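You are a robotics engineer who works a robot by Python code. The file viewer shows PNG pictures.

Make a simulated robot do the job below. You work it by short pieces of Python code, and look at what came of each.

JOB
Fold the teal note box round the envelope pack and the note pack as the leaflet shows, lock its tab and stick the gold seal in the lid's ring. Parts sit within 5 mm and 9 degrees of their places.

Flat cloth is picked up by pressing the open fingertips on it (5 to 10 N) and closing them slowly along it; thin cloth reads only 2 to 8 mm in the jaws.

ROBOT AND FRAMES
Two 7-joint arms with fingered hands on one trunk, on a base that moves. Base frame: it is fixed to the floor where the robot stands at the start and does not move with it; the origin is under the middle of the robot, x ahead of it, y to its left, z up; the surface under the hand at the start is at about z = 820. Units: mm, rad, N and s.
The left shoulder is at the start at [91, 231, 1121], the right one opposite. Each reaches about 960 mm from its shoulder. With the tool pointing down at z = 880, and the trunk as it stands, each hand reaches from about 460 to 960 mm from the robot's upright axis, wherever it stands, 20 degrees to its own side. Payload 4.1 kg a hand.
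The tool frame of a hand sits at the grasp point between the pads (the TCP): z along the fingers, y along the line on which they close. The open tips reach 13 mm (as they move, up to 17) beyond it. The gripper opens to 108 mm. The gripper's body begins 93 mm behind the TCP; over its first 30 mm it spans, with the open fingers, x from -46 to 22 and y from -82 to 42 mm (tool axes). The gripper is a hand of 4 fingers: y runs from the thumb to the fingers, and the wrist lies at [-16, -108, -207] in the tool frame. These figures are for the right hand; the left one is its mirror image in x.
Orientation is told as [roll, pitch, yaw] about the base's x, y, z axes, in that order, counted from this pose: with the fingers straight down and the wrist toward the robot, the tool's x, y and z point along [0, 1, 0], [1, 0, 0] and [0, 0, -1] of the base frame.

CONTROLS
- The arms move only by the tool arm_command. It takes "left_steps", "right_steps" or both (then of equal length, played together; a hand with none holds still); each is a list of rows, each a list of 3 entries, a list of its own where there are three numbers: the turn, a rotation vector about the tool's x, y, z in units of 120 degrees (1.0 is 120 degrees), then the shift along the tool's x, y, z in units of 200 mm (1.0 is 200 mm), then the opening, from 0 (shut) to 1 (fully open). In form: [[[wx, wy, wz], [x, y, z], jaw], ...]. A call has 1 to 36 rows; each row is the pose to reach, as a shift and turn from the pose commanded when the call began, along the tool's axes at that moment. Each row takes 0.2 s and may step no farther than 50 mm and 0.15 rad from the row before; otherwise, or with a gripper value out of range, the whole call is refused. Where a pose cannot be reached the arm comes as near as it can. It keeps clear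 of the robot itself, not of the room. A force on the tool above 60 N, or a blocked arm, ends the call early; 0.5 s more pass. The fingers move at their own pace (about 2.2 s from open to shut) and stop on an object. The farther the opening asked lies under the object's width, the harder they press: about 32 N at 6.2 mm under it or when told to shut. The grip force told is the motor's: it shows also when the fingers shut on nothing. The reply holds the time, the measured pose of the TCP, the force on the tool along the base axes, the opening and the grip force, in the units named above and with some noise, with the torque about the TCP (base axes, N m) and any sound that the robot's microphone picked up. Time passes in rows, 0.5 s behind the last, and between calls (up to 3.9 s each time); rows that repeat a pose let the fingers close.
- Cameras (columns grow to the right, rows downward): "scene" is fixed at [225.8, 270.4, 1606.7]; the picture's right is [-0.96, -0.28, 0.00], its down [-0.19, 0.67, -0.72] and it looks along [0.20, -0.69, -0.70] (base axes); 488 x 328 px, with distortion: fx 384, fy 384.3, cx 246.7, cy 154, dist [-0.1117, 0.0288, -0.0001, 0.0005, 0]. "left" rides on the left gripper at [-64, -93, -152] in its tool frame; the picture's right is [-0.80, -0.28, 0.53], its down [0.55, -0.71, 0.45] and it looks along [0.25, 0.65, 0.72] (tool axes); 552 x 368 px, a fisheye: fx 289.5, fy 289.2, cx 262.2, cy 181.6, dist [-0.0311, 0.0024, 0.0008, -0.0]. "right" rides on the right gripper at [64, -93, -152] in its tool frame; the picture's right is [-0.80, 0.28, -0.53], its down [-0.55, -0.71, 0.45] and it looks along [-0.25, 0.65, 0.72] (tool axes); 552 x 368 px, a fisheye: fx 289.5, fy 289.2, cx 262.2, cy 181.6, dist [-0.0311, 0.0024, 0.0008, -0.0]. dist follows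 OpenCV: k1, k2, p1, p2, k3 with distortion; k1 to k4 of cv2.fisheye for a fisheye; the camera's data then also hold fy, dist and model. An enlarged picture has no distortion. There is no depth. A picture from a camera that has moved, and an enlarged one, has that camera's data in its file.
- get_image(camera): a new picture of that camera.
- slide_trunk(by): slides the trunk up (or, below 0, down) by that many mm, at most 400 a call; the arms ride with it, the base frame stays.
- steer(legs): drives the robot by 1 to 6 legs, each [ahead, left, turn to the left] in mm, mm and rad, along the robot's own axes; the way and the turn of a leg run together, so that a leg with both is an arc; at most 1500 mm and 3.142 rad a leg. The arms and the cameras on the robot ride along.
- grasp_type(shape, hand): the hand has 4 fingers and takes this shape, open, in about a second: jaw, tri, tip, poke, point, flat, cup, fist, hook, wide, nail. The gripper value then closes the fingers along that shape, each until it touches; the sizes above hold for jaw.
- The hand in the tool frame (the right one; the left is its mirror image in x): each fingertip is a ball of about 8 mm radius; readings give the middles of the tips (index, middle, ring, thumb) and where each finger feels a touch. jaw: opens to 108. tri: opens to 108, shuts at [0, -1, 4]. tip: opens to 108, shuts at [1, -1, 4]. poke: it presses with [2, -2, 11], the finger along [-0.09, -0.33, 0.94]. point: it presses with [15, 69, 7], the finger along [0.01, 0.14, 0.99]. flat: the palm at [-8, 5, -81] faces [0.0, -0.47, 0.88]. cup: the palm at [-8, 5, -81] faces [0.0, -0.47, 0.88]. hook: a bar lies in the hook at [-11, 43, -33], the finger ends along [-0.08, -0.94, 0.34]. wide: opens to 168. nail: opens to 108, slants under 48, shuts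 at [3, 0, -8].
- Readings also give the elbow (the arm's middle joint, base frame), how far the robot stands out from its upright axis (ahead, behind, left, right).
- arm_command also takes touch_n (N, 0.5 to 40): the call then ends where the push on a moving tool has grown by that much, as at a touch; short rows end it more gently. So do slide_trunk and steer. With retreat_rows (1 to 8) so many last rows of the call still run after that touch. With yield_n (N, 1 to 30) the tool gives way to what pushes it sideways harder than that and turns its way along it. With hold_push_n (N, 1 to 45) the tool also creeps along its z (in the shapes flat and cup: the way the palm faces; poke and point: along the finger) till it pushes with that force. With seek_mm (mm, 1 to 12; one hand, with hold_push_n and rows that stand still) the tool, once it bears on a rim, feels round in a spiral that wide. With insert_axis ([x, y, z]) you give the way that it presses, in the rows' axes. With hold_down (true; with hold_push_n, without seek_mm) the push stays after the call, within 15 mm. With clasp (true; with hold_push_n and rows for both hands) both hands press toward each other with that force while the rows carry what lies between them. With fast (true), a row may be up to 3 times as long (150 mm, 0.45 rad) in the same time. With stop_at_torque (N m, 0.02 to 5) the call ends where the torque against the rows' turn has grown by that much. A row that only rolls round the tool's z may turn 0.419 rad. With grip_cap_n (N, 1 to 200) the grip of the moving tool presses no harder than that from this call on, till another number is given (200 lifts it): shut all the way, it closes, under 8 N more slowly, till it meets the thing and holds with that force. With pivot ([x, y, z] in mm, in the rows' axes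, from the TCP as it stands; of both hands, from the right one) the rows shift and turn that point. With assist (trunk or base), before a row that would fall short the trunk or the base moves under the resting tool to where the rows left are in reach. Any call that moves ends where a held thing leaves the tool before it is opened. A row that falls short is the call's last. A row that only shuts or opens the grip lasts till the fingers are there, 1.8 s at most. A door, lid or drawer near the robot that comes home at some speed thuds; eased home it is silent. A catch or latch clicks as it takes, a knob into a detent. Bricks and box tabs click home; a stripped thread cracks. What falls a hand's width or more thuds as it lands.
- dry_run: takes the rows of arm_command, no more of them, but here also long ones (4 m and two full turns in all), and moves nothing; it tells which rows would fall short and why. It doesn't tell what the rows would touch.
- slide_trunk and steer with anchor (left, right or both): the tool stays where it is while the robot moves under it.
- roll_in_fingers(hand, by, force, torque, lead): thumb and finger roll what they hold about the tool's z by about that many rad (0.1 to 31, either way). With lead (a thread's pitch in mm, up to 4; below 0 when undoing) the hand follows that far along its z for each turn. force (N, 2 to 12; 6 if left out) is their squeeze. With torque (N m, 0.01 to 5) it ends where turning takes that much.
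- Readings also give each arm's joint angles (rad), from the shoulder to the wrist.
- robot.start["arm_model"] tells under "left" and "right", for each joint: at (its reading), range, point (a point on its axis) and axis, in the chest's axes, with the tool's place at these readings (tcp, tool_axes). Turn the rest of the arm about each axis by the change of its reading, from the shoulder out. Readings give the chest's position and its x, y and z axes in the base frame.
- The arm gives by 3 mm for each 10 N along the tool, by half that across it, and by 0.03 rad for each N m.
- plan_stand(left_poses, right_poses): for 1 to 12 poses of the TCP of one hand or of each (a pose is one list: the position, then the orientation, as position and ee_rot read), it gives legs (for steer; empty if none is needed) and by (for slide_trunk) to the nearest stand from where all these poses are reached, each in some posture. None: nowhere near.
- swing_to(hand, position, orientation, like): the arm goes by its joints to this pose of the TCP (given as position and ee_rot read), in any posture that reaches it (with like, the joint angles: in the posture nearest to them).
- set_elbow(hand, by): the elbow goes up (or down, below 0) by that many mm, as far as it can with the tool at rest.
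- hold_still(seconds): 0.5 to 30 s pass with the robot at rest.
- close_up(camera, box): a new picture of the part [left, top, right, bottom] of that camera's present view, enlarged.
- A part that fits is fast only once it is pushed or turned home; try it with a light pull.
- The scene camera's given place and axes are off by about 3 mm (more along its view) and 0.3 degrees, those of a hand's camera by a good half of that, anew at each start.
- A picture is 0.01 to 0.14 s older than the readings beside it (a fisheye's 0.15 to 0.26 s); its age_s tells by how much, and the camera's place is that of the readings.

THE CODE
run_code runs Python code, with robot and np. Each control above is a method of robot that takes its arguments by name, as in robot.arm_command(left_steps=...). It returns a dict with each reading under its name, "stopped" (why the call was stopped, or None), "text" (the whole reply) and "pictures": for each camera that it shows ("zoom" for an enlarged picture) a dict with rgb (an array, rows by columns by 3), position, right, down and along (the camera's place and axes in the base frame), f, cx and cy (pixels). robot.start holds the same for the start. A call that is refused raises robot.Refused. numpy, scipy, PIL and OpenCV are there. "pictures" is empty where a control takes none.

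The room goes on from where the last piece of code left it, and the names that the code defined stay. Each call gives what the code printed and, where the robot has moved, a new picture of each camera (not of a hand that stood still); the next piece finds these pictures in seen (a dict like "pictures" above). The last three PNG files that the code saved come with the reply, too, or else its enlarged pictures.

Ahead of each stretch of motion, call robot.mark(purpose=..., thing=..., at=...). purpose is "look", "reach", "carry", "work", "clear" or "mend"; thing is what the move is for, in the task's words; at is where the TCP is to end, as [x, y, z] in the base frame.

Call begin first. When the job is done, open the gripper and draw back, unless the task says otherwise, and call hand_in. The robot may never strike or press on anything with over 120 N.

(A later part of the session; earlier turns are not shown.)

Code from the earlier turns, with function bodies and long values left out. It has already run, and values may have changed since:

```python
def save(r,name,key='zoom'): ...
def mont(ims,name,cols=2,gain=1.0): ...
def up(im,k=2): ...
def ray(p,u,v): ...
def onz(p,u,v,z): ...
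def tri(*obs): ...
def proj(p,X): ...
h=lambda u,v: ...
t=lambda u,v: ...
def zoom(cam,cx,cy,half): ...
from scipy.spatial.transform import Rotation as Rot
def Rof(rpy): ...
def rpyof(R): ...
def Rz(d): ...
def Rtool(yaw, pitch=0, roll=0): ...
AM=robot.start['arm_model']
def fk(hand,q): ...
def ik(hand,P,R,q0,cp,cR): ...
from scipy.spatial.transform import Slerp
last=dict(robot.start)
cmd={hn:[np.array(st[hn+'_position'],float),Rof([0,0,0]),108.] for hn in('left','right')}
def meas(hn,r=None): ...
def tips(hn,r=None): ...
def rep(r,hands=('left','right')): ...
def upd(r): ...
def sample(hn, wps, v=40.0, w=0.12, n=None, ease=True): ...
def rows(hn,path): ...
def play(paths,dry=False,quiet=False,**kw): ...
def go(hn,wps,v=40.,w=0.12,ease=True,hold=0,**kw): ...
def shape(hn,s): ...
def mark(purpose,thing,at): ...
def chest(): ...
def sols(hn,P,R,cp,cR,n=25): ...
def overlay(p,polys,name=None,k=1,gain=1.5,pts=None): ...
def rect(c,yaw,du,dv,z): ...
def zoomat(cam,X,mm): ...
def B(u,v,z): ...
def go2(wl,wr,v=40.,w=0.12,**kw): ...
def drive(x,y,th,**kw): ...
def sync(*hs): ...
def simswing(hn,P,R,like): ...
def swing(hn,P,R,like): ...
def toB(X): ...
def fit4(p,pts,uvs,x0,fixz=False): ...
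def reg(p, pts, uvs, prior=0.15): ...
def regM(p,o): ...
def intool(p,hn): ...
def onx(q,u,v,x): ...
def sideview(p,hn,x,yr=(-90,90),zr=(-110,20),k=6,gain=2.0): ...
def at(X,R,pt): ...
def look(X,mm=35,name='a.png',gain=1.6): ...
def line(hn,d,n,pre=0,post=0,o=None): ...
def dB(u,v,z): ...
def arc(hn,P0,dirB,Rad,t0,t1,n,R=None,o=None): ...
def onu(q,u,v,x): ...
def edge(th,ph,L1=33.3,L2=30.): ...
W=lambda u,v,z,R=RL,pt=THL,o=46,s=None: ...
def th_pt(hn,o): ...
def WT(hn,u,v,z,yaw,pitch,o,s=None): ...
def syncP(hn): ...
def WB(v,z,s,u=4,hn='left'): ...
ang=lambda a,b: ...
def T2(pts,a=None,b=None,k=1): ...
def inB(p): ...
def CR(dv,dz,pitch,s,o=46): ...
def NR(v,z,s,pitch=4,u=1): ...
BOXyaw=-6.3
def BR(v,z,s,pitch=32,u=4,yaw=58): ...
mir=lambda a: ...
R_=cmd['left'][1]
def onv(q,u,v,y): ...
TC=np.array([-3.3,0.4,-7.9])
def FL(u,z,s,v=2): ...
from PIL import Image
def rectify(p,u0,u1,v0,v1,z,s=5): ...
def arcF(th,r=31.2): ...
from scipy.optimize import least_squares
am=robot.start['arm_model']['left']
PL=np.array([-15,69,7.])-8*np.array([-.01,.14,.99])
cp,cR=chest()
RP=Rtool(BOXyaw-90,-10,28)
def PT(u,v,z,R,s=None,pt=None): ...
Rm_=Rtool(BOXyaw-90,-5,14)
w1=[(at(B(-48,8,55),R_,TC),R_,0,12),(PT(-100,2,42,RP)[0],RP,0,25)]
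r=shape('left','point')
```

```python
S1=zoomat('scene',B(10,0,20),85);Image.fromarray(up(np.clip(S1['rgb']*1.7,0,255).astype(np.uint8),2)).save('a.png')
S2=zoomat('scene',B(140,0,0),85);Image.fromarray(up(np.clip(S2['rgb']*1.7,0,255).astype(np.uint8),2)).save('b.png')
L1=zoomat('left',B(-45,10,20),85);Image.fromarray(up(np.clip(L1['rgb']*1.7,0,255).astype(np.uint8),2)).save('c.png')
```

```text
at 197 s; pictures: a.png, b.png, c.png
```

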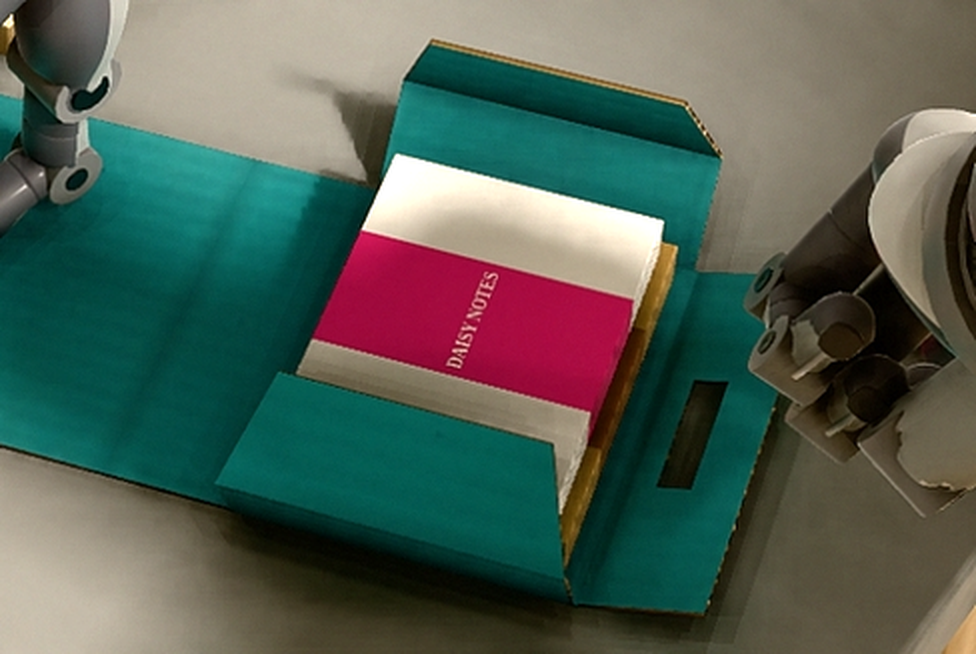

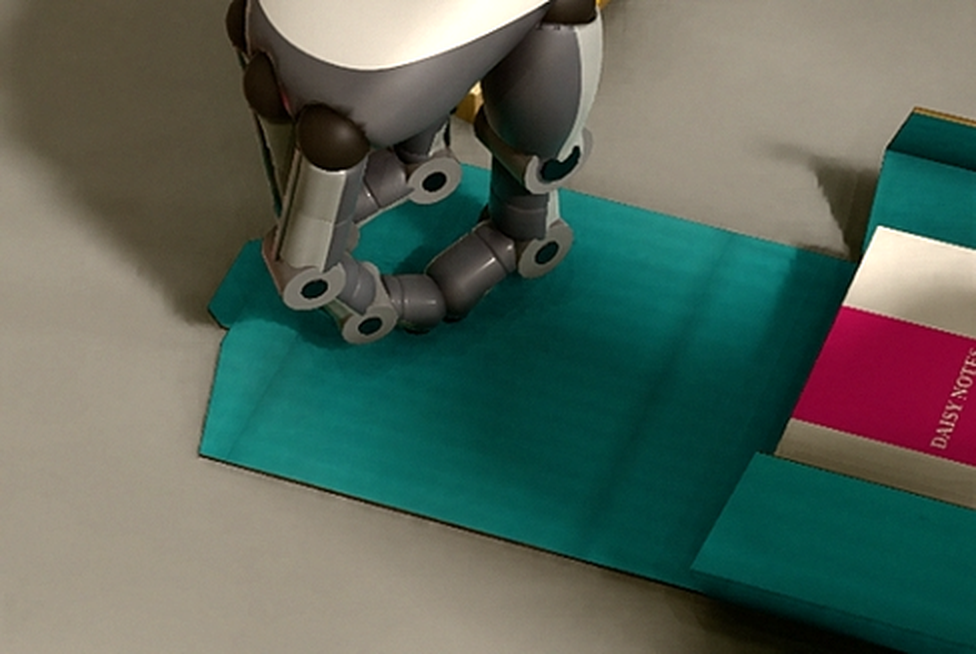

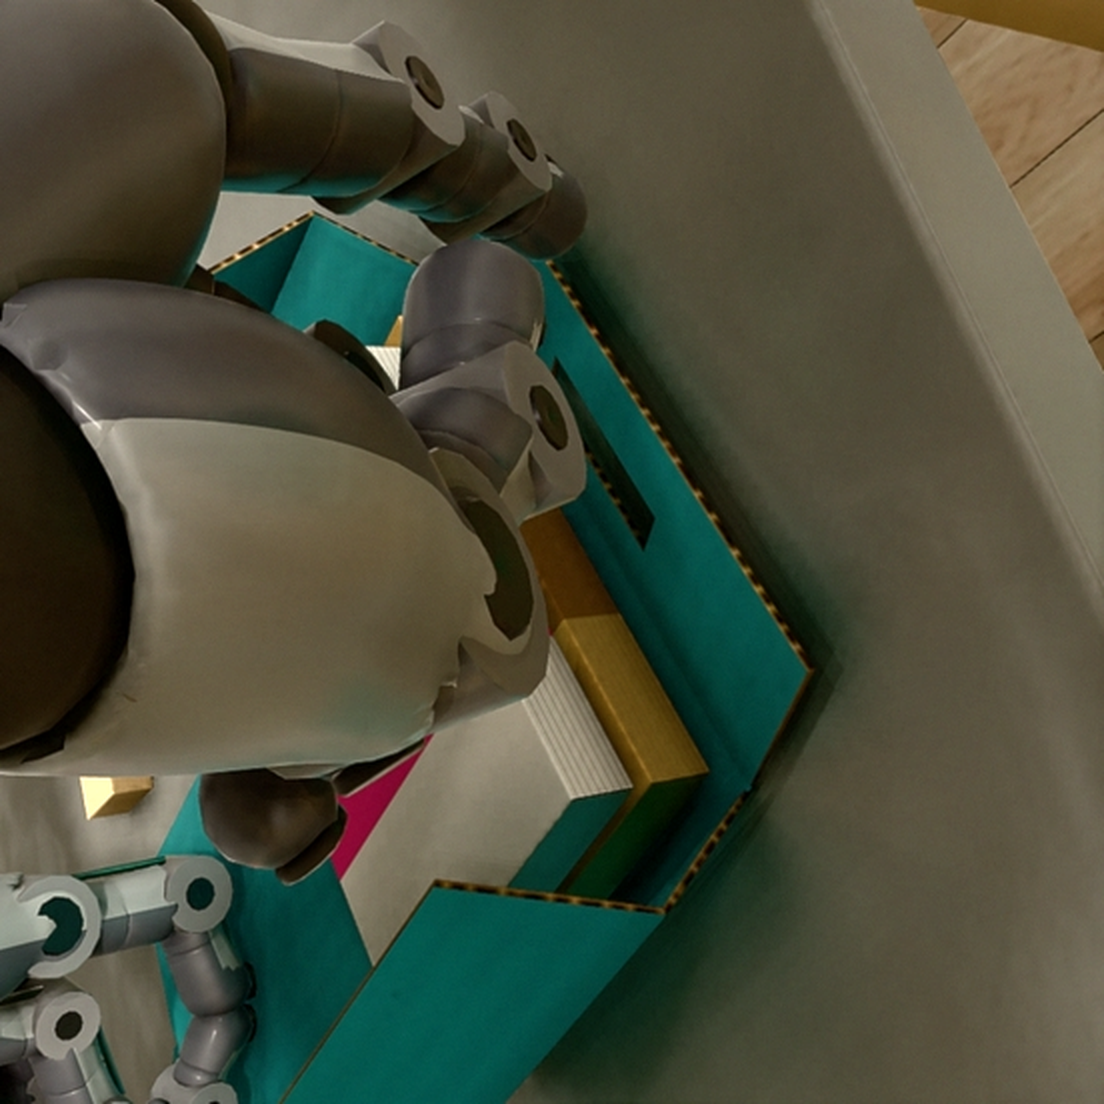

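```python
def model(x):
    # x: dict with u0,v0,psi,tL,pL,tR,pR,tF,tB,tD(lid),tP(lip),tT(tab) in degrees; points of the mid plane, box frame
    g=lambda k:np.radians(x.get(k,0.))
    z0=1.0;o={}
    for k,(u,v) in dict(baseFL=(-45,62.2),baseFR=(-45,-62.2),baseBL=(45,62.2),baseBR=(45,-62.2)).items(): o[k]=(u,v,z0)
    for s,n in((1,'L'),(-1,'R')):
        a=g('t'+n);b=a+g('p'+n);w=x.get('ws',32.5);d=x.get('wd',31.3)
        v1=62.2+w*np.cos(a);z1=z0+w*np.sin(a);v2=v1+d*np.cos(b);z2=z1+d*np.sin(b)
        for t,m in((-1,'F'),(1,'B')):
            o['wall'+n+m]=(45*t,s*v1,z1);o['dust'+n+m]=(35*t,s*v2,z2)
    a=g('tF');f=lambda r,v:(-45-r*np.cos(a),v,z0+r*np.sin(a))
    o.update(frontL=f(33.7,62.2),frontR=f(33.7,-62.2),slot1=f(19.7,19.8),slot2=f(19.7,-19.8),slot3=f(11,-19.8),slot4=f(11,19.8))
    a=g('tB');p=np.array([45,z0])+35*np.array([np.cos(a),np.sin(a)]);e=lambda p,v:(p[0],v,p[1])
    o['backL']=e(p,62.2);o['backR']=e(p,-62.2)
    a+=g('tD');d=np.array([np.cos(a),np.sin(a)]);o['lidC']=e(p+46.2*d,0);p=p+92.5*d;o['lidL']=e(p,62.2);o['lidR']=e(p,-62.2)
    a+=g('tP');d=np.array([np.cos(a),np.sin(a)]);o['lipL']=e(p+8.7*d,62.2);o['lipR']=e(p+8.7*d,-62.2);p=p+20*d;o['lipCL']=e(p,20);o['lipCR']=e(p,-20);o['tab0L']=e(p,18);o['tab0R']=e(p,-18)
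    a+=g('tT');d=np.array([np.cos(a),np.sin(a)]);p=p+7.8*d;o['tabL']=e(p,13);o['tabR']=e(p,-13)
    Rm=Rz(x.get('psi',0));t=np.array([x.get('u0',0),x.get('v0',0),0])
    return {k:Rm@np.array(v,float)+t for k,v in o.items()}
EDGES=[['baseFL','baseFR','baseBR','baseBL','baseFL'],['baseFL','wallLF','dustLF','dustLB','wallLB','baseBL'],['wallLF','wallLB'],['baseFR','wallRF','dustRF','dustRB','wallRB','baseBR'],['wallRF','wallRB'],['baseFL','frontL','frontR','baseFR'],['slot1','slot2','slot3','slot4','slot1'],['baseBL','backL','lidL','lipL','lipCL','tab0L','tabL','tabR','tab0R','lipCR','lipR','lidR','backR','baseBR'],['backL','backR'],['lidL','lidR'],['tab0L','tab0R']]
def fitm(x0,free,obs,verbose=True):
    def f(p):
        x=dict(x0);x.update(zip(free,p));m=model(x);r=[]
        for cam,o in obs:
            c=inB(cam)
            for k,uv in o.items():
                d=np.linalg.norm(m[k]-c['position'])
                r+=list((proj(c,m[k])[0]-np.array(h(*uv)))*d/c['f'])
        return np.array(r)
    s=least_squares(f,[x0.get(k,0.) for k in free]);x=dict(x0);x.update(zip(free,s.x))
    if verbose: print({k:round(float(x[k]),1) for k in free},'rms mm',np.sqrt(np.mean(s.fun**2)).round(2),'res',s.fun.round(1))
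    return x
def ovm(cam,x,name=None,k=2,gain=1.7,edges=None):
    m=model(x);return overlay(inB(cam),[[m[a] for a in e] for e in (edges or EDGES)],name,k,gain)
oS1=dict(dustRB=(432,42),dustRF=(688,103),wallRB=(403,83),wallRF=(721,157),baseFR=(697,270),dustLB=(280,373),dustLF=(552,445),wallLB=(216,484),wallLF=(564,575),baseFL=(574,604),frontL=(707,613),slot3=(696,381),slot2=(728,382),slot1=(692,488),slot4=(658,487))
oS2=dict(lipL=(199,456),lipCL=(222,331),tabL=(208,313),tabR=(251,241))
X0=dict(u0=9,v0=0,psi=2,tL=60,pL=60,tR=60,pR=70,tF=18)
XS=fitm(X0,['u0','v0','psi','tL','pL','tR','pR','tF'],[(S1,oS1),(S2,oS2)])
oL1=dict(frontL=(812,672),frontR=(548,258),baseFL=(750,790),wallLF=(665,910),dustLF=(436,884),wallRF=(313,214),slot1=(654,517),slot4=(644,548))
XL=fitm(XS,['u0','v0','psi','tL','pL','tR','tF'],[(L1,oL1)])
ovm(S1,XS,'a.png');ovm(L1,XL,'b.png');
```

```text
{'u0': 10.5, 'v0': 3.7, 'psi': 1.9, 'tL': 61.1, 'pL': 60.3, 'tR': 62.6, 'pR': 52.2, 'tF': 20.2} rms mm 0.69 res [-1.  -0.5 -0.3  0.1 -0.6 -1.3  0.9  0.4  0.5  0.6 -0.5 -0.3  0.8  0.4 -0.4 -0.8  1.   1.   0.3  0.9 -0.6 -0.2  0.8 -0.   0.8 -0.2  0.3  0.2  0.6  0.3 -0.6
 -0.3  0.1  0.3 -0.6 -1.6 -1.6  0.3]
{'u0': 24.1, 'v0': -9.3, 'psi': 5.3, 'tL': 44.3, 'pL': 77.9, 'tR': 20.8, 'tF': -54.5} rms mm 3.89 res [ 8.8  0.1 -0.1 -2.7 -9.9 -4.5 -1.1 -0.5  1.3  0.2  0.4  2.   3.6  3.6 -2.1  1.7]
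at 197 s; pictures: a.png, b.png
```

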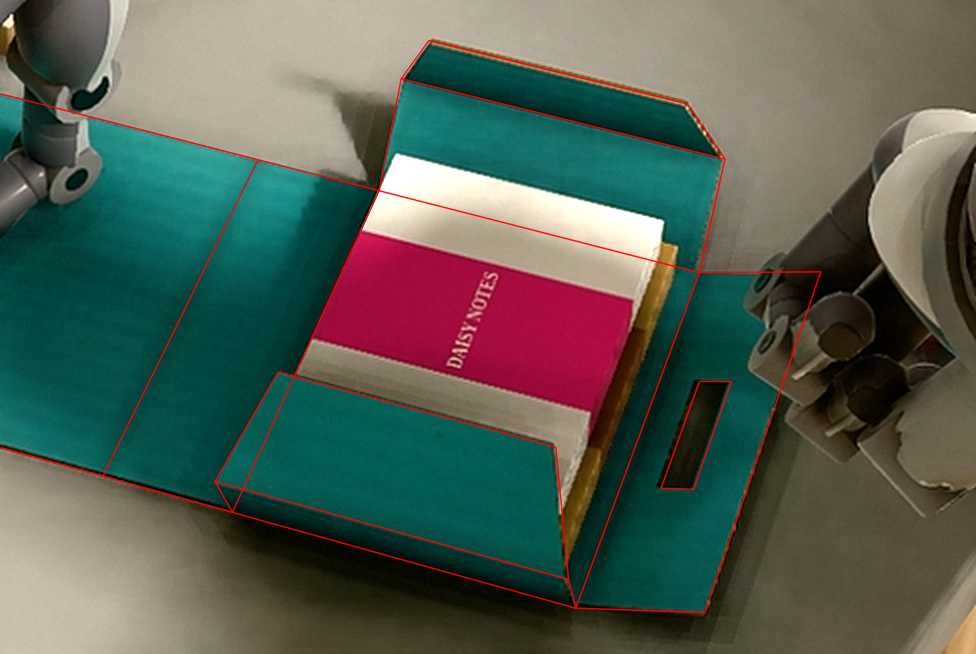

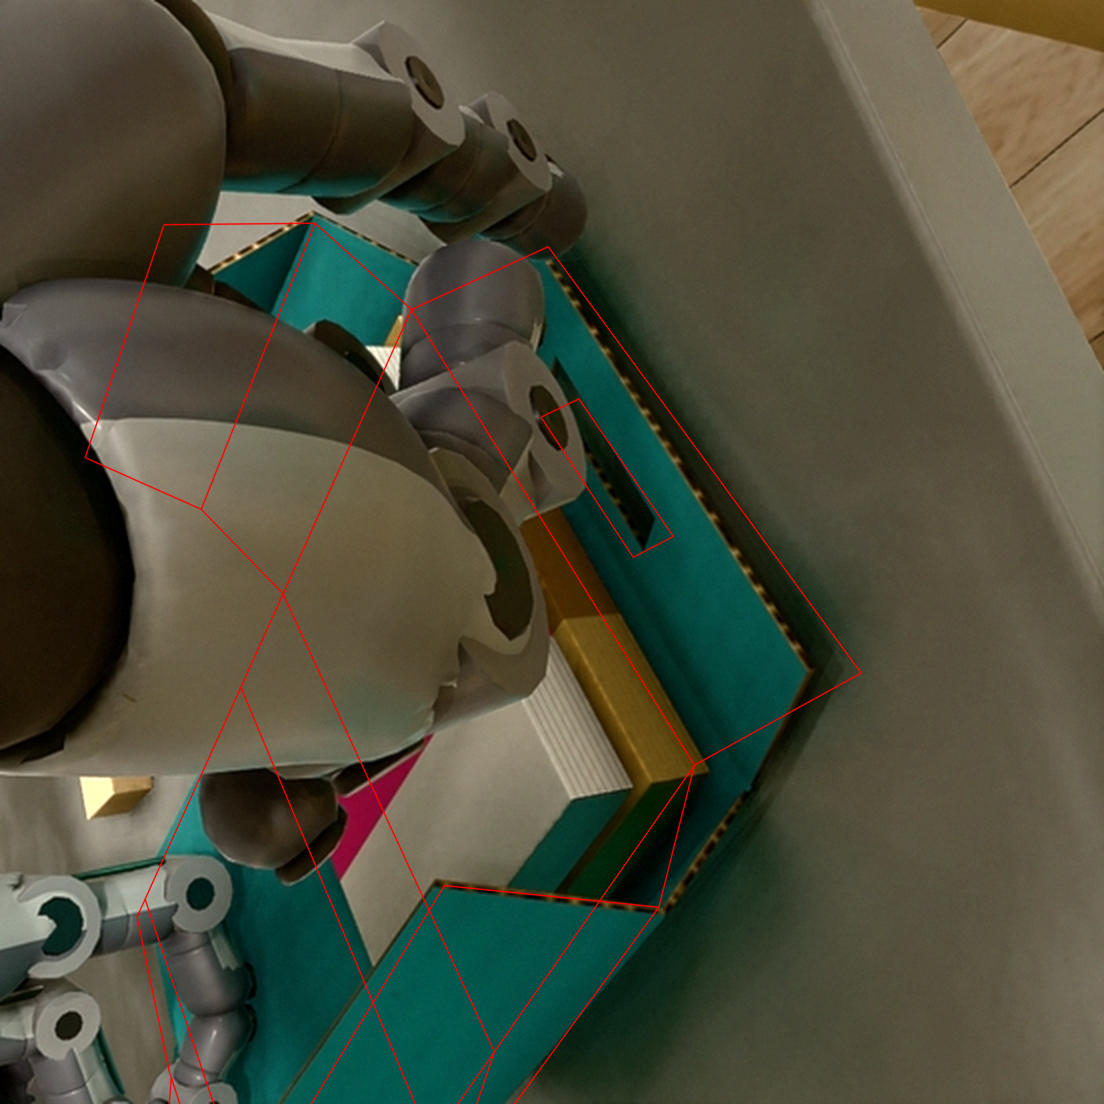

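```python
XL=fitm(XS,['u0','v0'],[(L1,oL1)])
print(inB(L1)['position'])
oL1b={k:v for k,v in oL1.items() if k!='frontR'}
XL=fitm(XL,['u0','v0','tF','tL','pL'],[(L1,oL1b)])
ovm(L1,XL,'b.png');
```

```text
{'u0': 10.8, 'v0': 1.1} rms mm 5.91 res [ -0.3   2.7 -13.4 -17.8   1.8   1.9   1.2   1.9   1.8   1.7   0.7   4.5   1.3   2.4   1.6   2.4]
[-214.2  142.5  180.3]
{'u0': 10.7, 'v0': -2.1, 'tF': 17.9, 'tL': 60.6, 'pL': 58.5} rms mm 0.82 res [-0.7 -0.3  0.2 -0.9 -0.  -0.8  0.7  0.1 -0.3  2.4  0.6 -0.2  0.6 -0.1]
at 197 s; pictures: b.png
```

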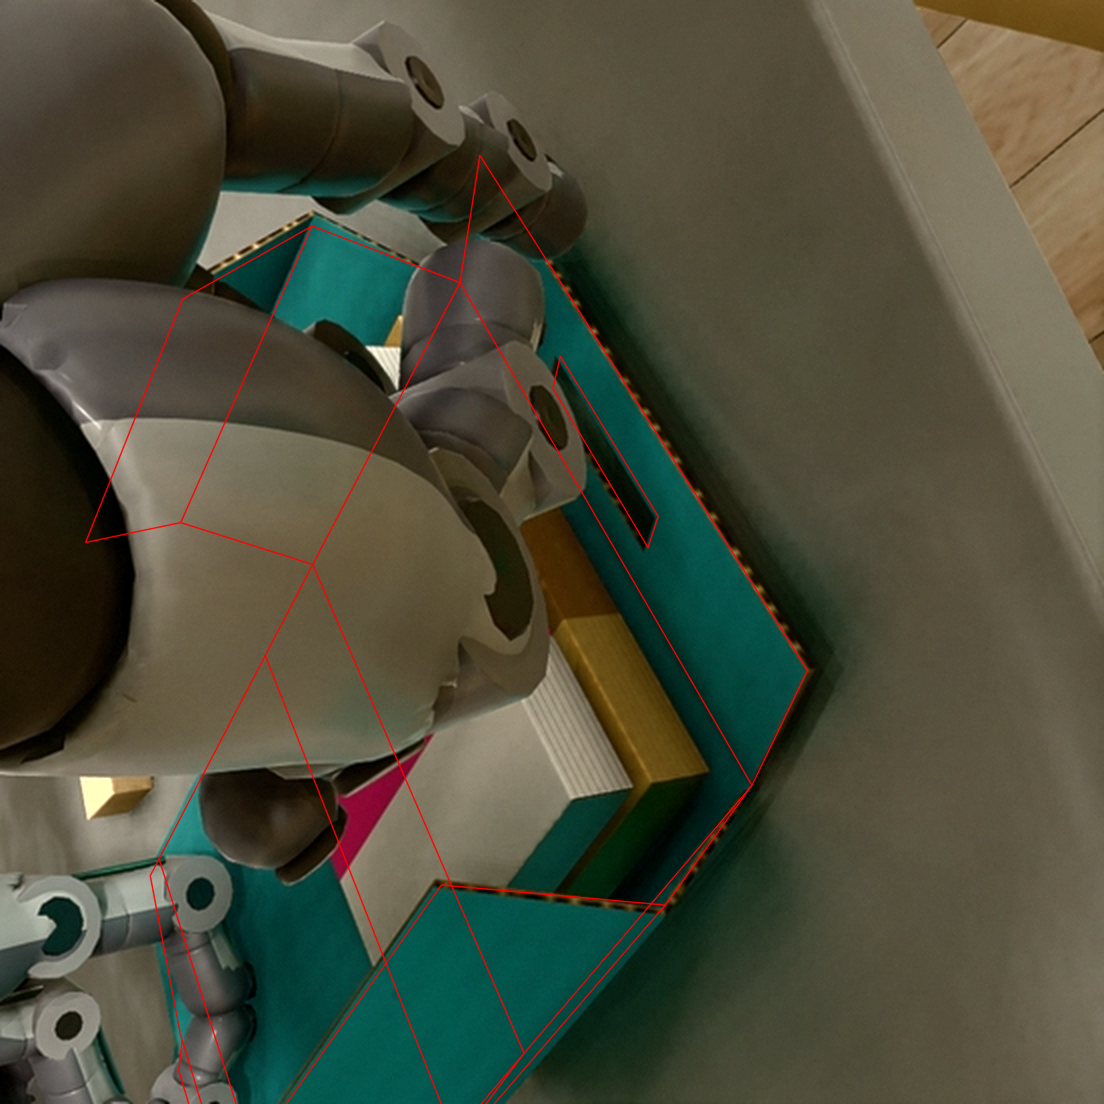

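```python
PL=np.array([-15.3,71.5,-1.5])
syncP('left')
wps=[PT(-86,0,14,RP,10),PT(-80,0,9,RP,4),PT(-73.5,0,9,RP,2),PT(-69.5,0,13.5,RP,2.5),PT(-63.5,0,19,RP,3.5),PT(-55,0,24,RP,4.5)]
mark('work','front wall',wps[-1][0])
r=go('left',wps)
print(toB(tips('left')[0]))
L1=zoomat('left',B(-45,10,20),85);S1=zoomat('scene',B(10,0,20),85)
Image.fromarray(up(np.clip(L1['rgb']*1.7,0,255).astype(np.uint8),2)).save('c.png')
```

```text
t 201.2 stopped None
left [282.0, -388.9, 862.2] rot [ 27.9   9.6 -96.7] F [-2.3, 0.7, 0.3] T [-0.02, 0.08, -0.1] open 103.7 grip 0.0
   tips [[-14.1, 66.9, 0.1], [10.6, -8.4, -60.9], [26.6, -9.4, -67.8], [-10.7, 35.3, -29.5]] cmd-meas [ 0.3  2.1 -0. ]
  > left_touch: [[-8.3, 67.1, 1.0], -, -, -]
  > right_still pressing with: 10
  > left joints allow a turn about the tool's z of: [4.363, -2.269]
[-53.7   2.6  24.4]
at 201 s; pictures: scene, left, c.png
```

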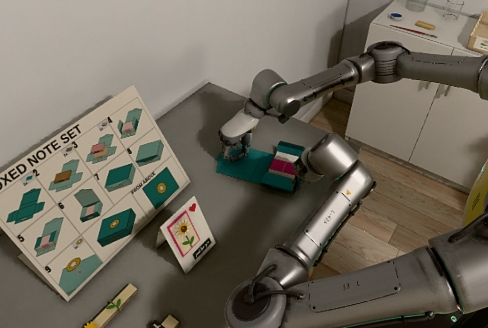

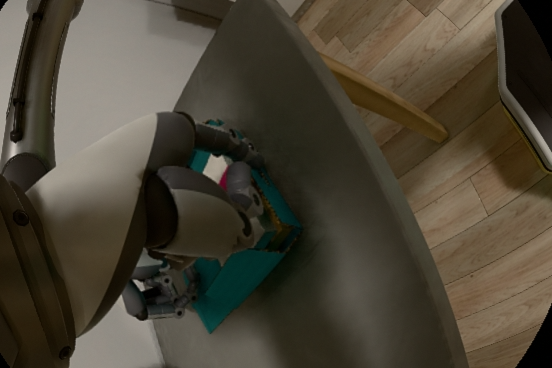

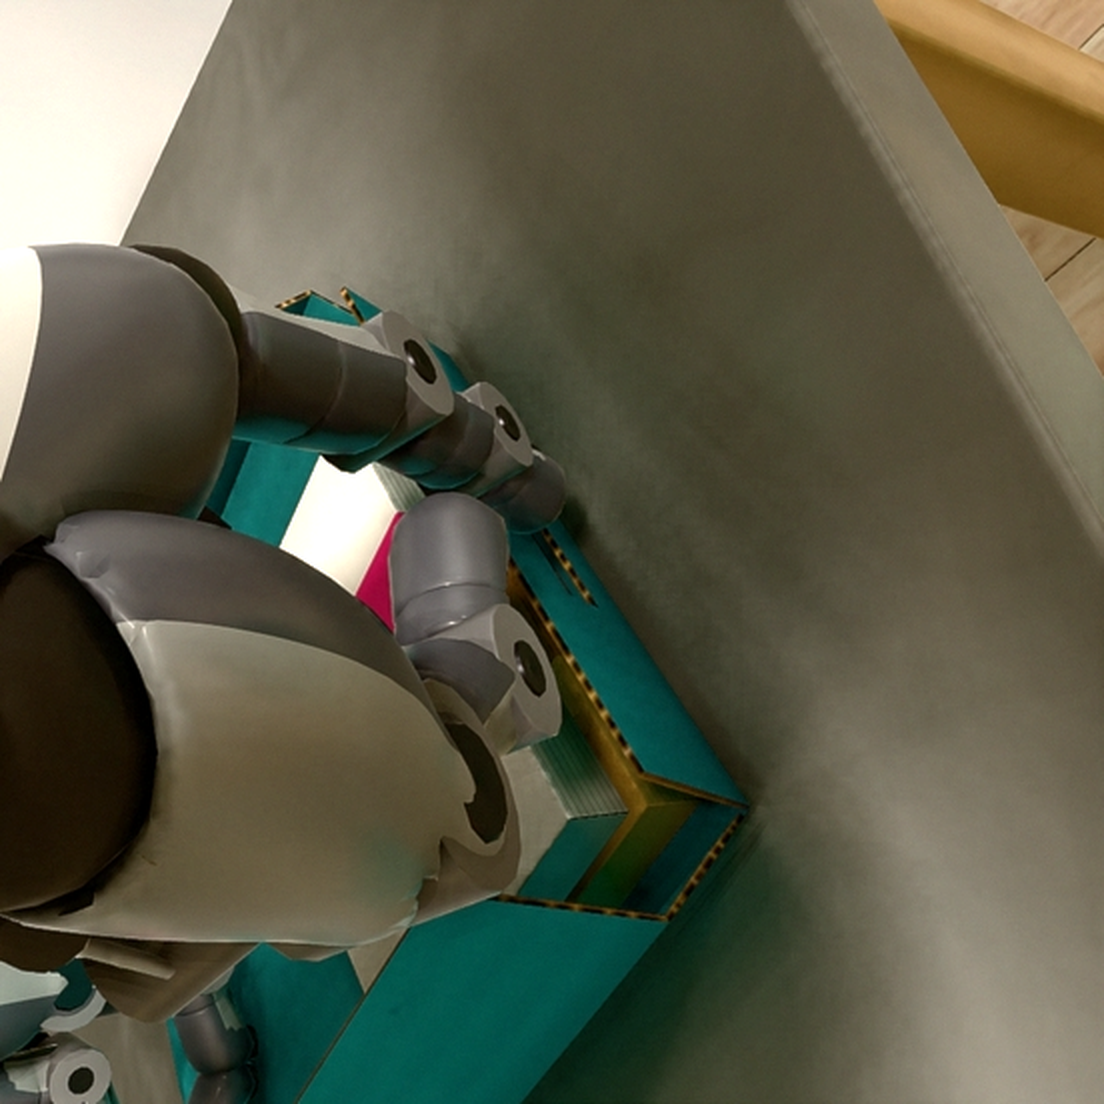

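```python
o=dict(frontL=(640,778),baseFL=(747,809),frontR=(343,290),wallLF=(666,917),wallRF=(312,292))
XL=fitm(dict(XL,tF=65),['u0','v0','psi','tF'],[(L1,o)])
ovm(L1,XL,'b.png');Image.fromarray(up(np.clip(S1['rgb']*1.7,0,255).astype(np.uint8),2)).save('a.png')
print(toB(meas('left')[0]+meas('left')[1]@np.array(last['left_touch'][0])))
```

```text
{'u0': 9.4, 'v0': -1.9, 'psi': 1.1, 'tF': 70.1} rms mm 0.32 res [-0.5  0.3  0.1  0.1  0.1 -0.6  0.3 -0.2 -0.1  0.4]
[-48.1   2.   26.3]
at 201 s; pictures: b.png, a.png
```

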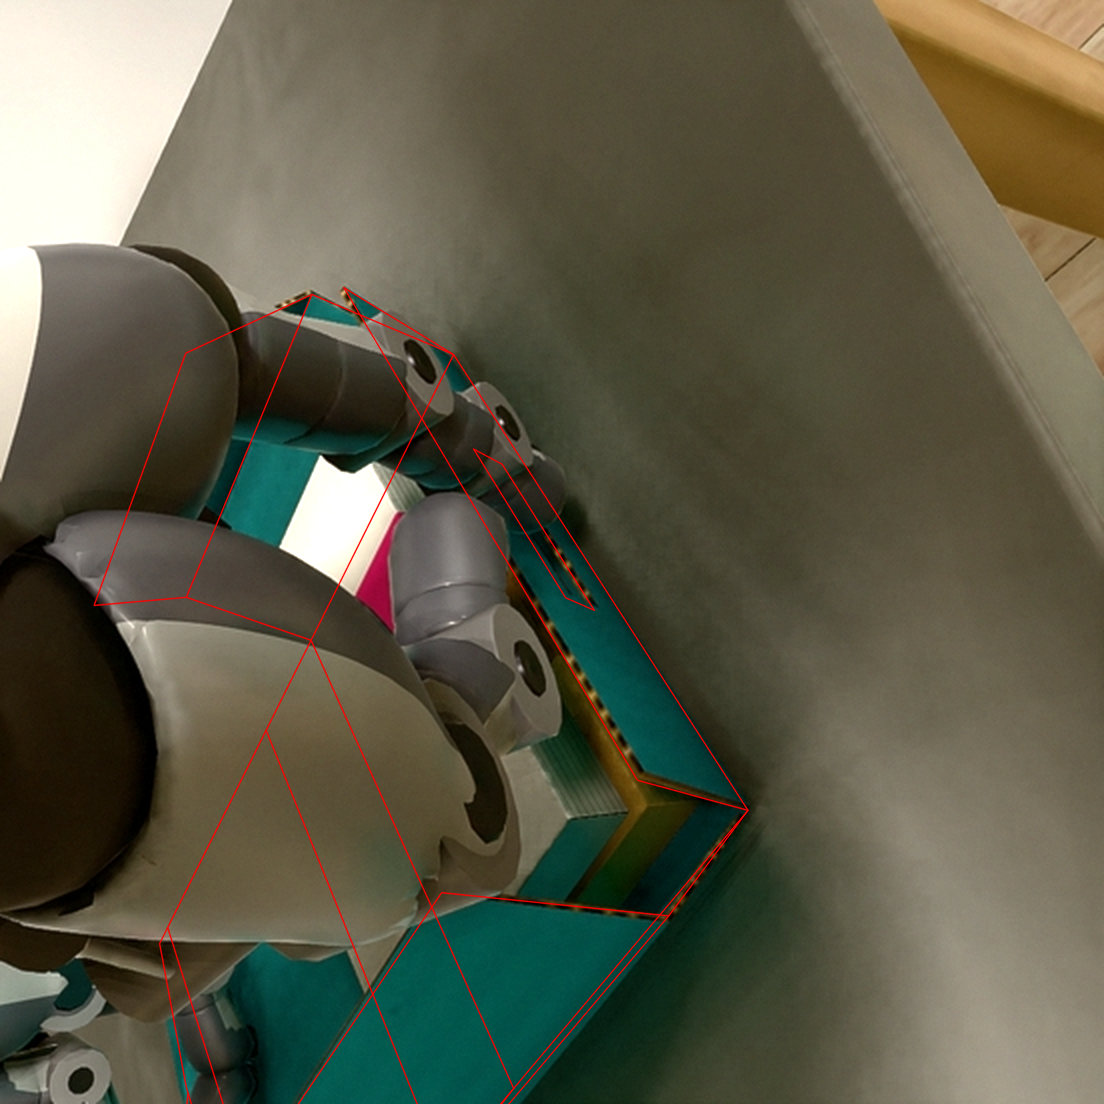

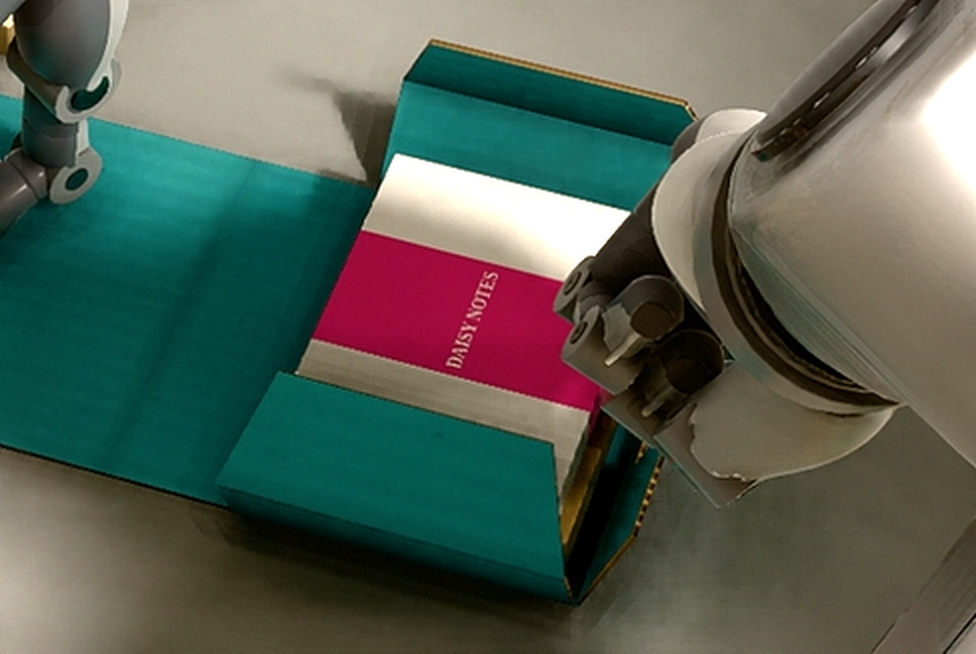

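```python
wps=[PT(-47,0,26,RP,5),PT(-39.3,0,26.5,RP,4)]
mark('work','front wall',wps[-1][0])
r=go('left',wps,hold=2)
print(toB(tips('left')[0]))
L1=zoomat('left',B(-35,10,20),85)
Image.fromarray(up(np.clip(L1['rgb']*1.7,0,255).astype(np.uint8),2)).save('c.png')
```

```text
t 203.1 stopped None
left [298.0, -392.6, 865.0] rot [ 27.9   9.6 -96.7] F [-2.1, 0.5, -0.1] T [-0.03, 0.06, -0.09] open 0.0 grip 0.0
   tips [[-13.9, 67.3, 0.9], [10.6, -8.4, -60.9], [26.6, -9.4, -67.8], [-10.7, 35.3, -29.5]] cmd-meas [-0.1  4.  -0.3]
  > left_mean force: [-1.57, 0.18, 0.27]
  > left_touch: [[-10.2, 71.3, 5.6], -, -, -]
  > right_mean force: [1.82, 0.04, 9.44]
  > right_still pressing with: 10
  > left joints allow a turn about the tool's z of: [4.363, -2.269]
[-36.8   0.3  26.5]
at 203 s; pictures: scene, left, c.png
```

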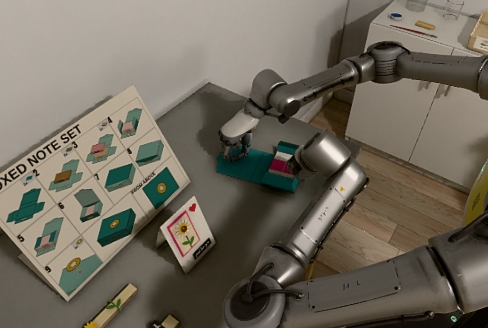

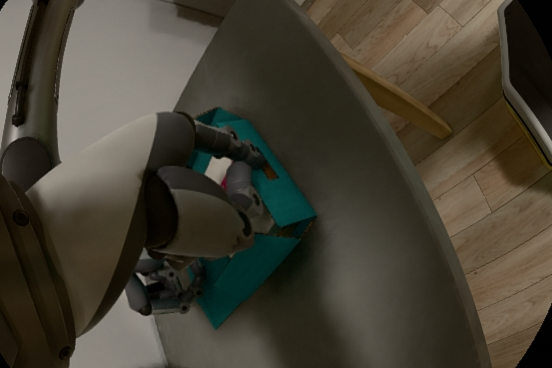

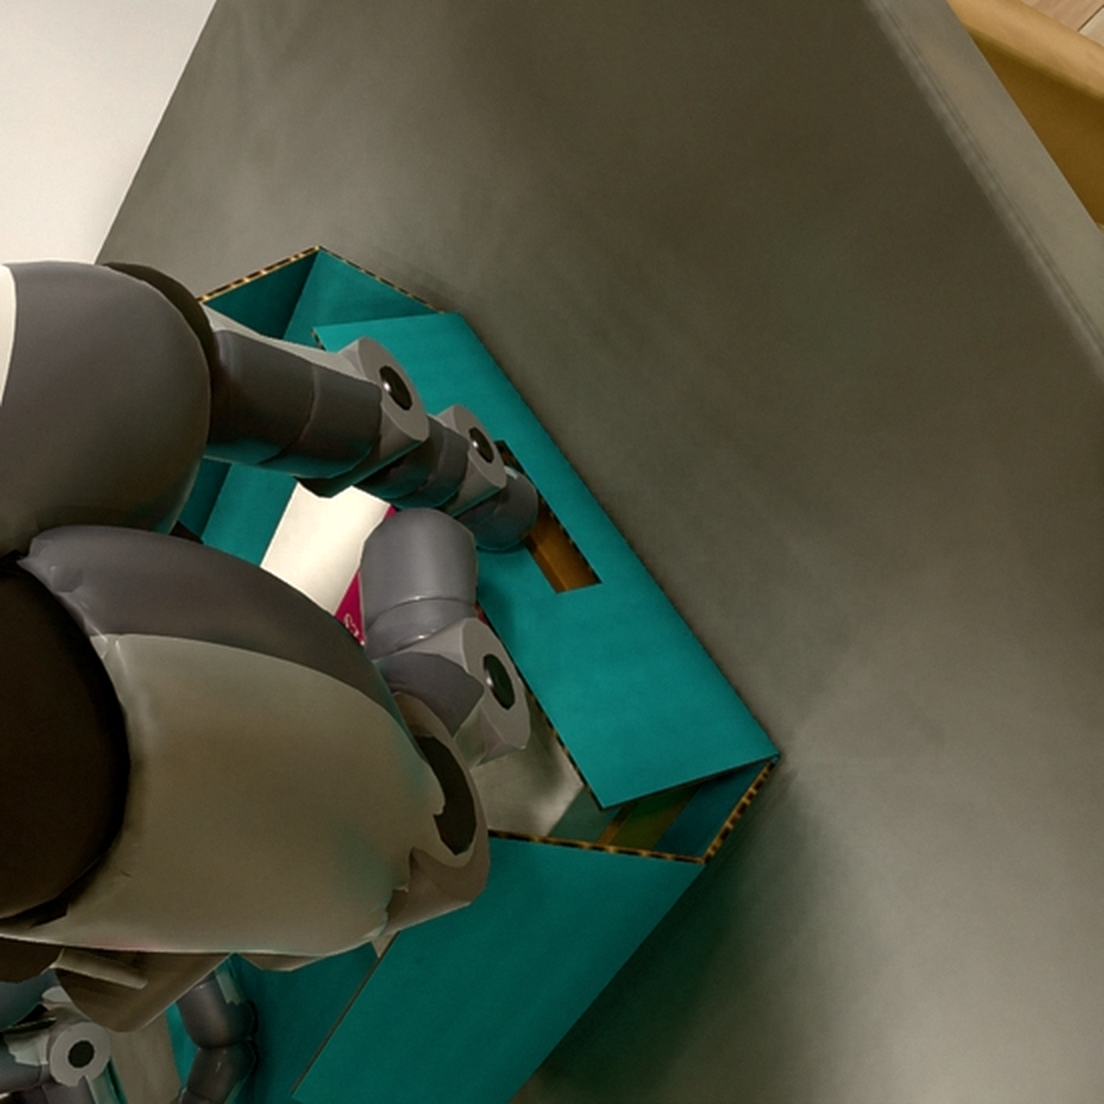

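```python
o=dict(frontL=(603,808),baseFL=(778,754),frontR=(314,328),baseFR=(455,314),wallLF=(704,860),wallRF=(318,247),slot4=(602,583),slot1=(557,593))
XL=fitm(dict(XL,tF=105),['u0','v0','psi','tF'],[(L1,o)])
cp,cR=chest()
for yaw,pitch,roll in[(-45,0,0),(-45,12,0),(-45,8,10),(-55,8,0),(-35,5,10)]:
    R=Rtool(BOXyaw+yaw,pitch,roll);Pp=at(B(189,38,9.5),R,PL)
    q_,e1,e2,pts=ik('left',Pp,R,np.array(last['left_joint angles']),cp,cR)
    print(yaw,pitch,roll,q_,round(e1,1),'TCP',toB(Pp),'cam',toB(Pp+R@[-64,-93,-152]),'thumb',toB(Pp+R@[-10.7,35.3,-29.5]));print('   ',[tuple(np.round(toB(p)).astype(int)) for p in pts[3:]])
NIR=np.array([3+6,27.3,2.4])
for yaw in(0,20):
    R=Rtool(BOXyaw+yaw);Pp=at(B(207,8,0),R,NIR)
    q_,e1,e2,pts=ik('right',Pp,R,np.array(last['right_joint angles']),cp,cR)
    print(yaw,q_,round(e1,1),'TCP',toB(Pp),'cam',toB(Pp+R@[64,-93,-152]));print('   ',[tuple(np.round(toB(p)).astype(int)) for p in pts[3:]])
```

```text
{'u0': 7.8, 'v0': -3.4, 'psi': 1.5, 'tF': 105.6} rms mm 0.64 res [-0.4 -0.1  0.   0.2  0.  -0.3  1.7 -0.1  0.3 -1.   0.5  0.9 -0.9  0.4 -0.5  0.1]
-45 0 0 [ 0.8  0.7 -0.8  1.8  0.8 -1.2  0.5] 0.0 TCP [149.3  99.4   8. ] cam [ 38.2 119.9 160. ] thumb [166.7  66.8  37.5]
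    [(np.int64(-111), np.int64(462), np.int64(156)), (np.int64(-49), np.int64(371), np.int64(159)), (np.int64(84), np.int64(187), np.int64(215)), (np.int64(108), np.int64(164), np.int64(171))]
-45 12 0 [ 0.6  0.7 -0.8  1.8  0.6 -1.   0.5] 0.0 TCP [150.6  98.1  -6.8] cam [ 18.7 139.5 122.5] thumb [163.1  70.4  29.4]
    [(np.int64(-152), np.int64(478), np.int64(112)), (np.int64(-86), np.int64(390), np.int64(112)), (np.int64(57), np.int64(215), np.int64(173)), (np.int64(86), np.int64(185), np.int64(137))]
-45 8 10 [ 0.7  0.6 -0.9  1.8  0.4 -1.1  0.5] 0.0 TCP [149.7  99.    0.7] cam [  7.7 114.5 125. ] thumb [160.6  65.9  32.6]
    [(np.int64(-136), np.int64(465), np.int64(122)), (np.int64(-79), np.int64(370), np.int64(122)), (np.int64(40), np.int64(181), np.int64(190)), (np.int64(72), np.int64(159), np.int64(152))]
-55 8 0 [ 0.8  0.7 -0.8  1.7  0.9 -0.9  0.2] 0.0 TCP [161.  104.6  -1.9] cam [ 43.7 160.7 135.6] thumb [170.   73.2  32.2]
    [(np.int64(-124), np.int64(485), np.int64(153)), (np.int64(-55), np.int64(400), np.int64(150)), (np.int64(96), np.int64(225), np.int64(188)), (np.int64(119), np.int64(193), np.int64(149))]
-35 5 10 [ 0.7  0.6 -0.9  1.9  0.4 -1.3  0.7] 0.0 TCP [139.4  91.5   4.4] cam [  2.3  78.3 134.4] thumb [157.2  59.8  34.6]
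    [(np.int64(-128), np.int64(440), np.int64(120)), (np.int64(-78), np.int64(342), np.int64(122)), (np.int64(25), np.int64(147), np.int64(201)), (np.int64(59), np.int64(132), np.int64(161))]
0 [ 1.1  0.4 -1.1  1.4  0.5 -1.2  1.1] 0.0 TCP [179.7  -1.    2.4] cam [ 86.7  63.  154.4]
    [(np.int64(-180), np.int64(-246), np.int64(186)), (np.int64(-99), np.int64(-173), np.int64(172)), (np.int64(71), np.int64(-17), np.int64(209)), (np.int64(105), np.int64(-17), np.int64(166))]
20 [ 1.1  0.5 -1.1  1.4  0.8 -1.   0.7] 0.0 TCP [184.4  -9.8   2.4] cam [ 75.1  18.5 154.4]
    [(np.int64(-181), np.int64(-273), np.int64(205)), (np.int64(-95), np.int64(-206), np.int64(190)), (np.int64(88), np.int64(-62), np.int64(209)), (np.int64(119), np.int64(-51), np.int64(166))]
at 203 s; pictures: none, as the robot has not moved
```

```python
RH=Rtool(BOXyaw-45,5,0);RT=Rtool(BOXyaw+20)
PL=np.array([-14.5,69,0.])
def slerp(Ra,Rb,t): return Slerp([0,1],Rot.from_matrix(np.array([Ra,Rb])))(t).as_matrix()
wl=[PT(-56,0,33,RP,8),PT(-62,12,75,slerp(RP,RH,.15),22),PT(20,35,100,slerp(RP,RH,.55),34),PT(150,42,75,RH,34),PT(189,38,30,RH,20)]
syncP('left')
pl=sample('left',wl)
NIR=np.array([9,27.3,2.4])
def NR(u,v,z,s=None,R=None,o=46): 
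    R=RT if R is None else R
    return (at(B(u,v,z),R,NIR),R,o)+((s,) if s else ())
Pr,Rr,_=cmd['right']
pr=sample('right',[(Pr+[0,0,14],Rr,0,7),NR(214,10,20,10)],w=0.09)
pr=[tuple(cmd['right'])]*4+pr
print(len(pl),len(pr))
mark('reach','tab',pr[-1][0])
r=play({'left':pl,'right':pr})
print(toB(tips('left')[0]),[toB(t) for t in tips('right')])
```

```text
16 13
t 207.6 stopped None
left [475.4, -379.8, 842.5] rot [ -0.1  -5.2 -51.3] F [-0.1, 0.1, 0.0] T [0.01, -0.02, 0.03] open 0.0 grip 0.0
   tips [[-13.6, 67.0, -0.1], [10.6, -8.4, -60.9], [26.6, -9.4, -67.8], [-10.7, 35.3, -29.5]] cmd-meas [ 0.2 -0.8  1.5]
right [502.7, -489.4, 836.2] rot [ 0.1 -0.2 13.9] F [-0.2, -0.1, -0.7] T [0.03, -0.03, -0.04] open 46.5 grip 0.1
   tips [[0.4, 31.1, -6.9], [-9.9, -4.3, -50.4], [-27.3, -6.8, -60.2], [-2.5, -30.7, -10.0]] cmd-meas [1.9 0.3 6.2]
  > left joints allow a turn about the tool's z of: [3.142, -1.047]
  > right joints allow a turn about the tool's z of: [1.222, -1.222]
[187.9  40.8  28.6] [array([218.6,   2.7,  23.2]), array([188.8, -19.2,  66.6]), array([192.4, -36.4,  76.4]), array([161.6, -21.3,  26.1])]
at 208 s; pictures: scene, right, left
```

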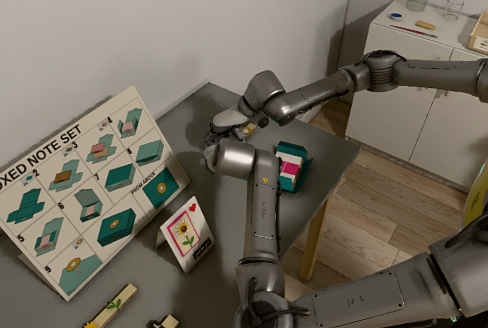

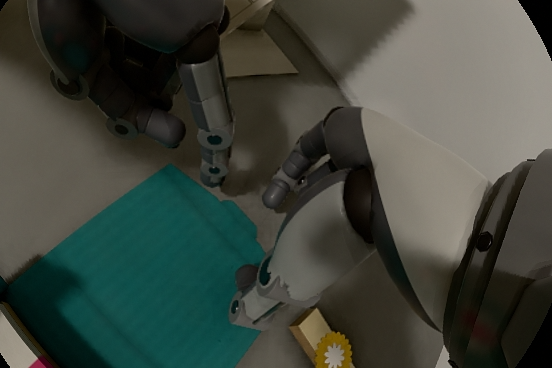

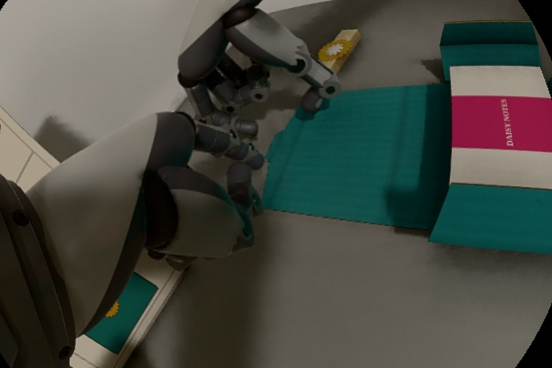

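```python
syncP('left');syncP('right')
R1=zoomat('right',B(195,10,0),75);L1=zoomat('left',B(185,10,0),75)
Image.fromarray(up(np.clip(R1['rgb']*1.8,0,255).astype(np.uint8),2)).save('a.png')
Image.fromarray(up(np.clip(L1['rgb']*1.8,0,255).astype(np.uint8),2)).save('b.png')
mont([rectify(inB(R1),150,240,-70,80,1.5,6),rectify(inB(L1),150,240,-70,80,1.5,6)],'c.png',2)
```

```text
at 208 s; pictures: a.png, b.png, c.png
```

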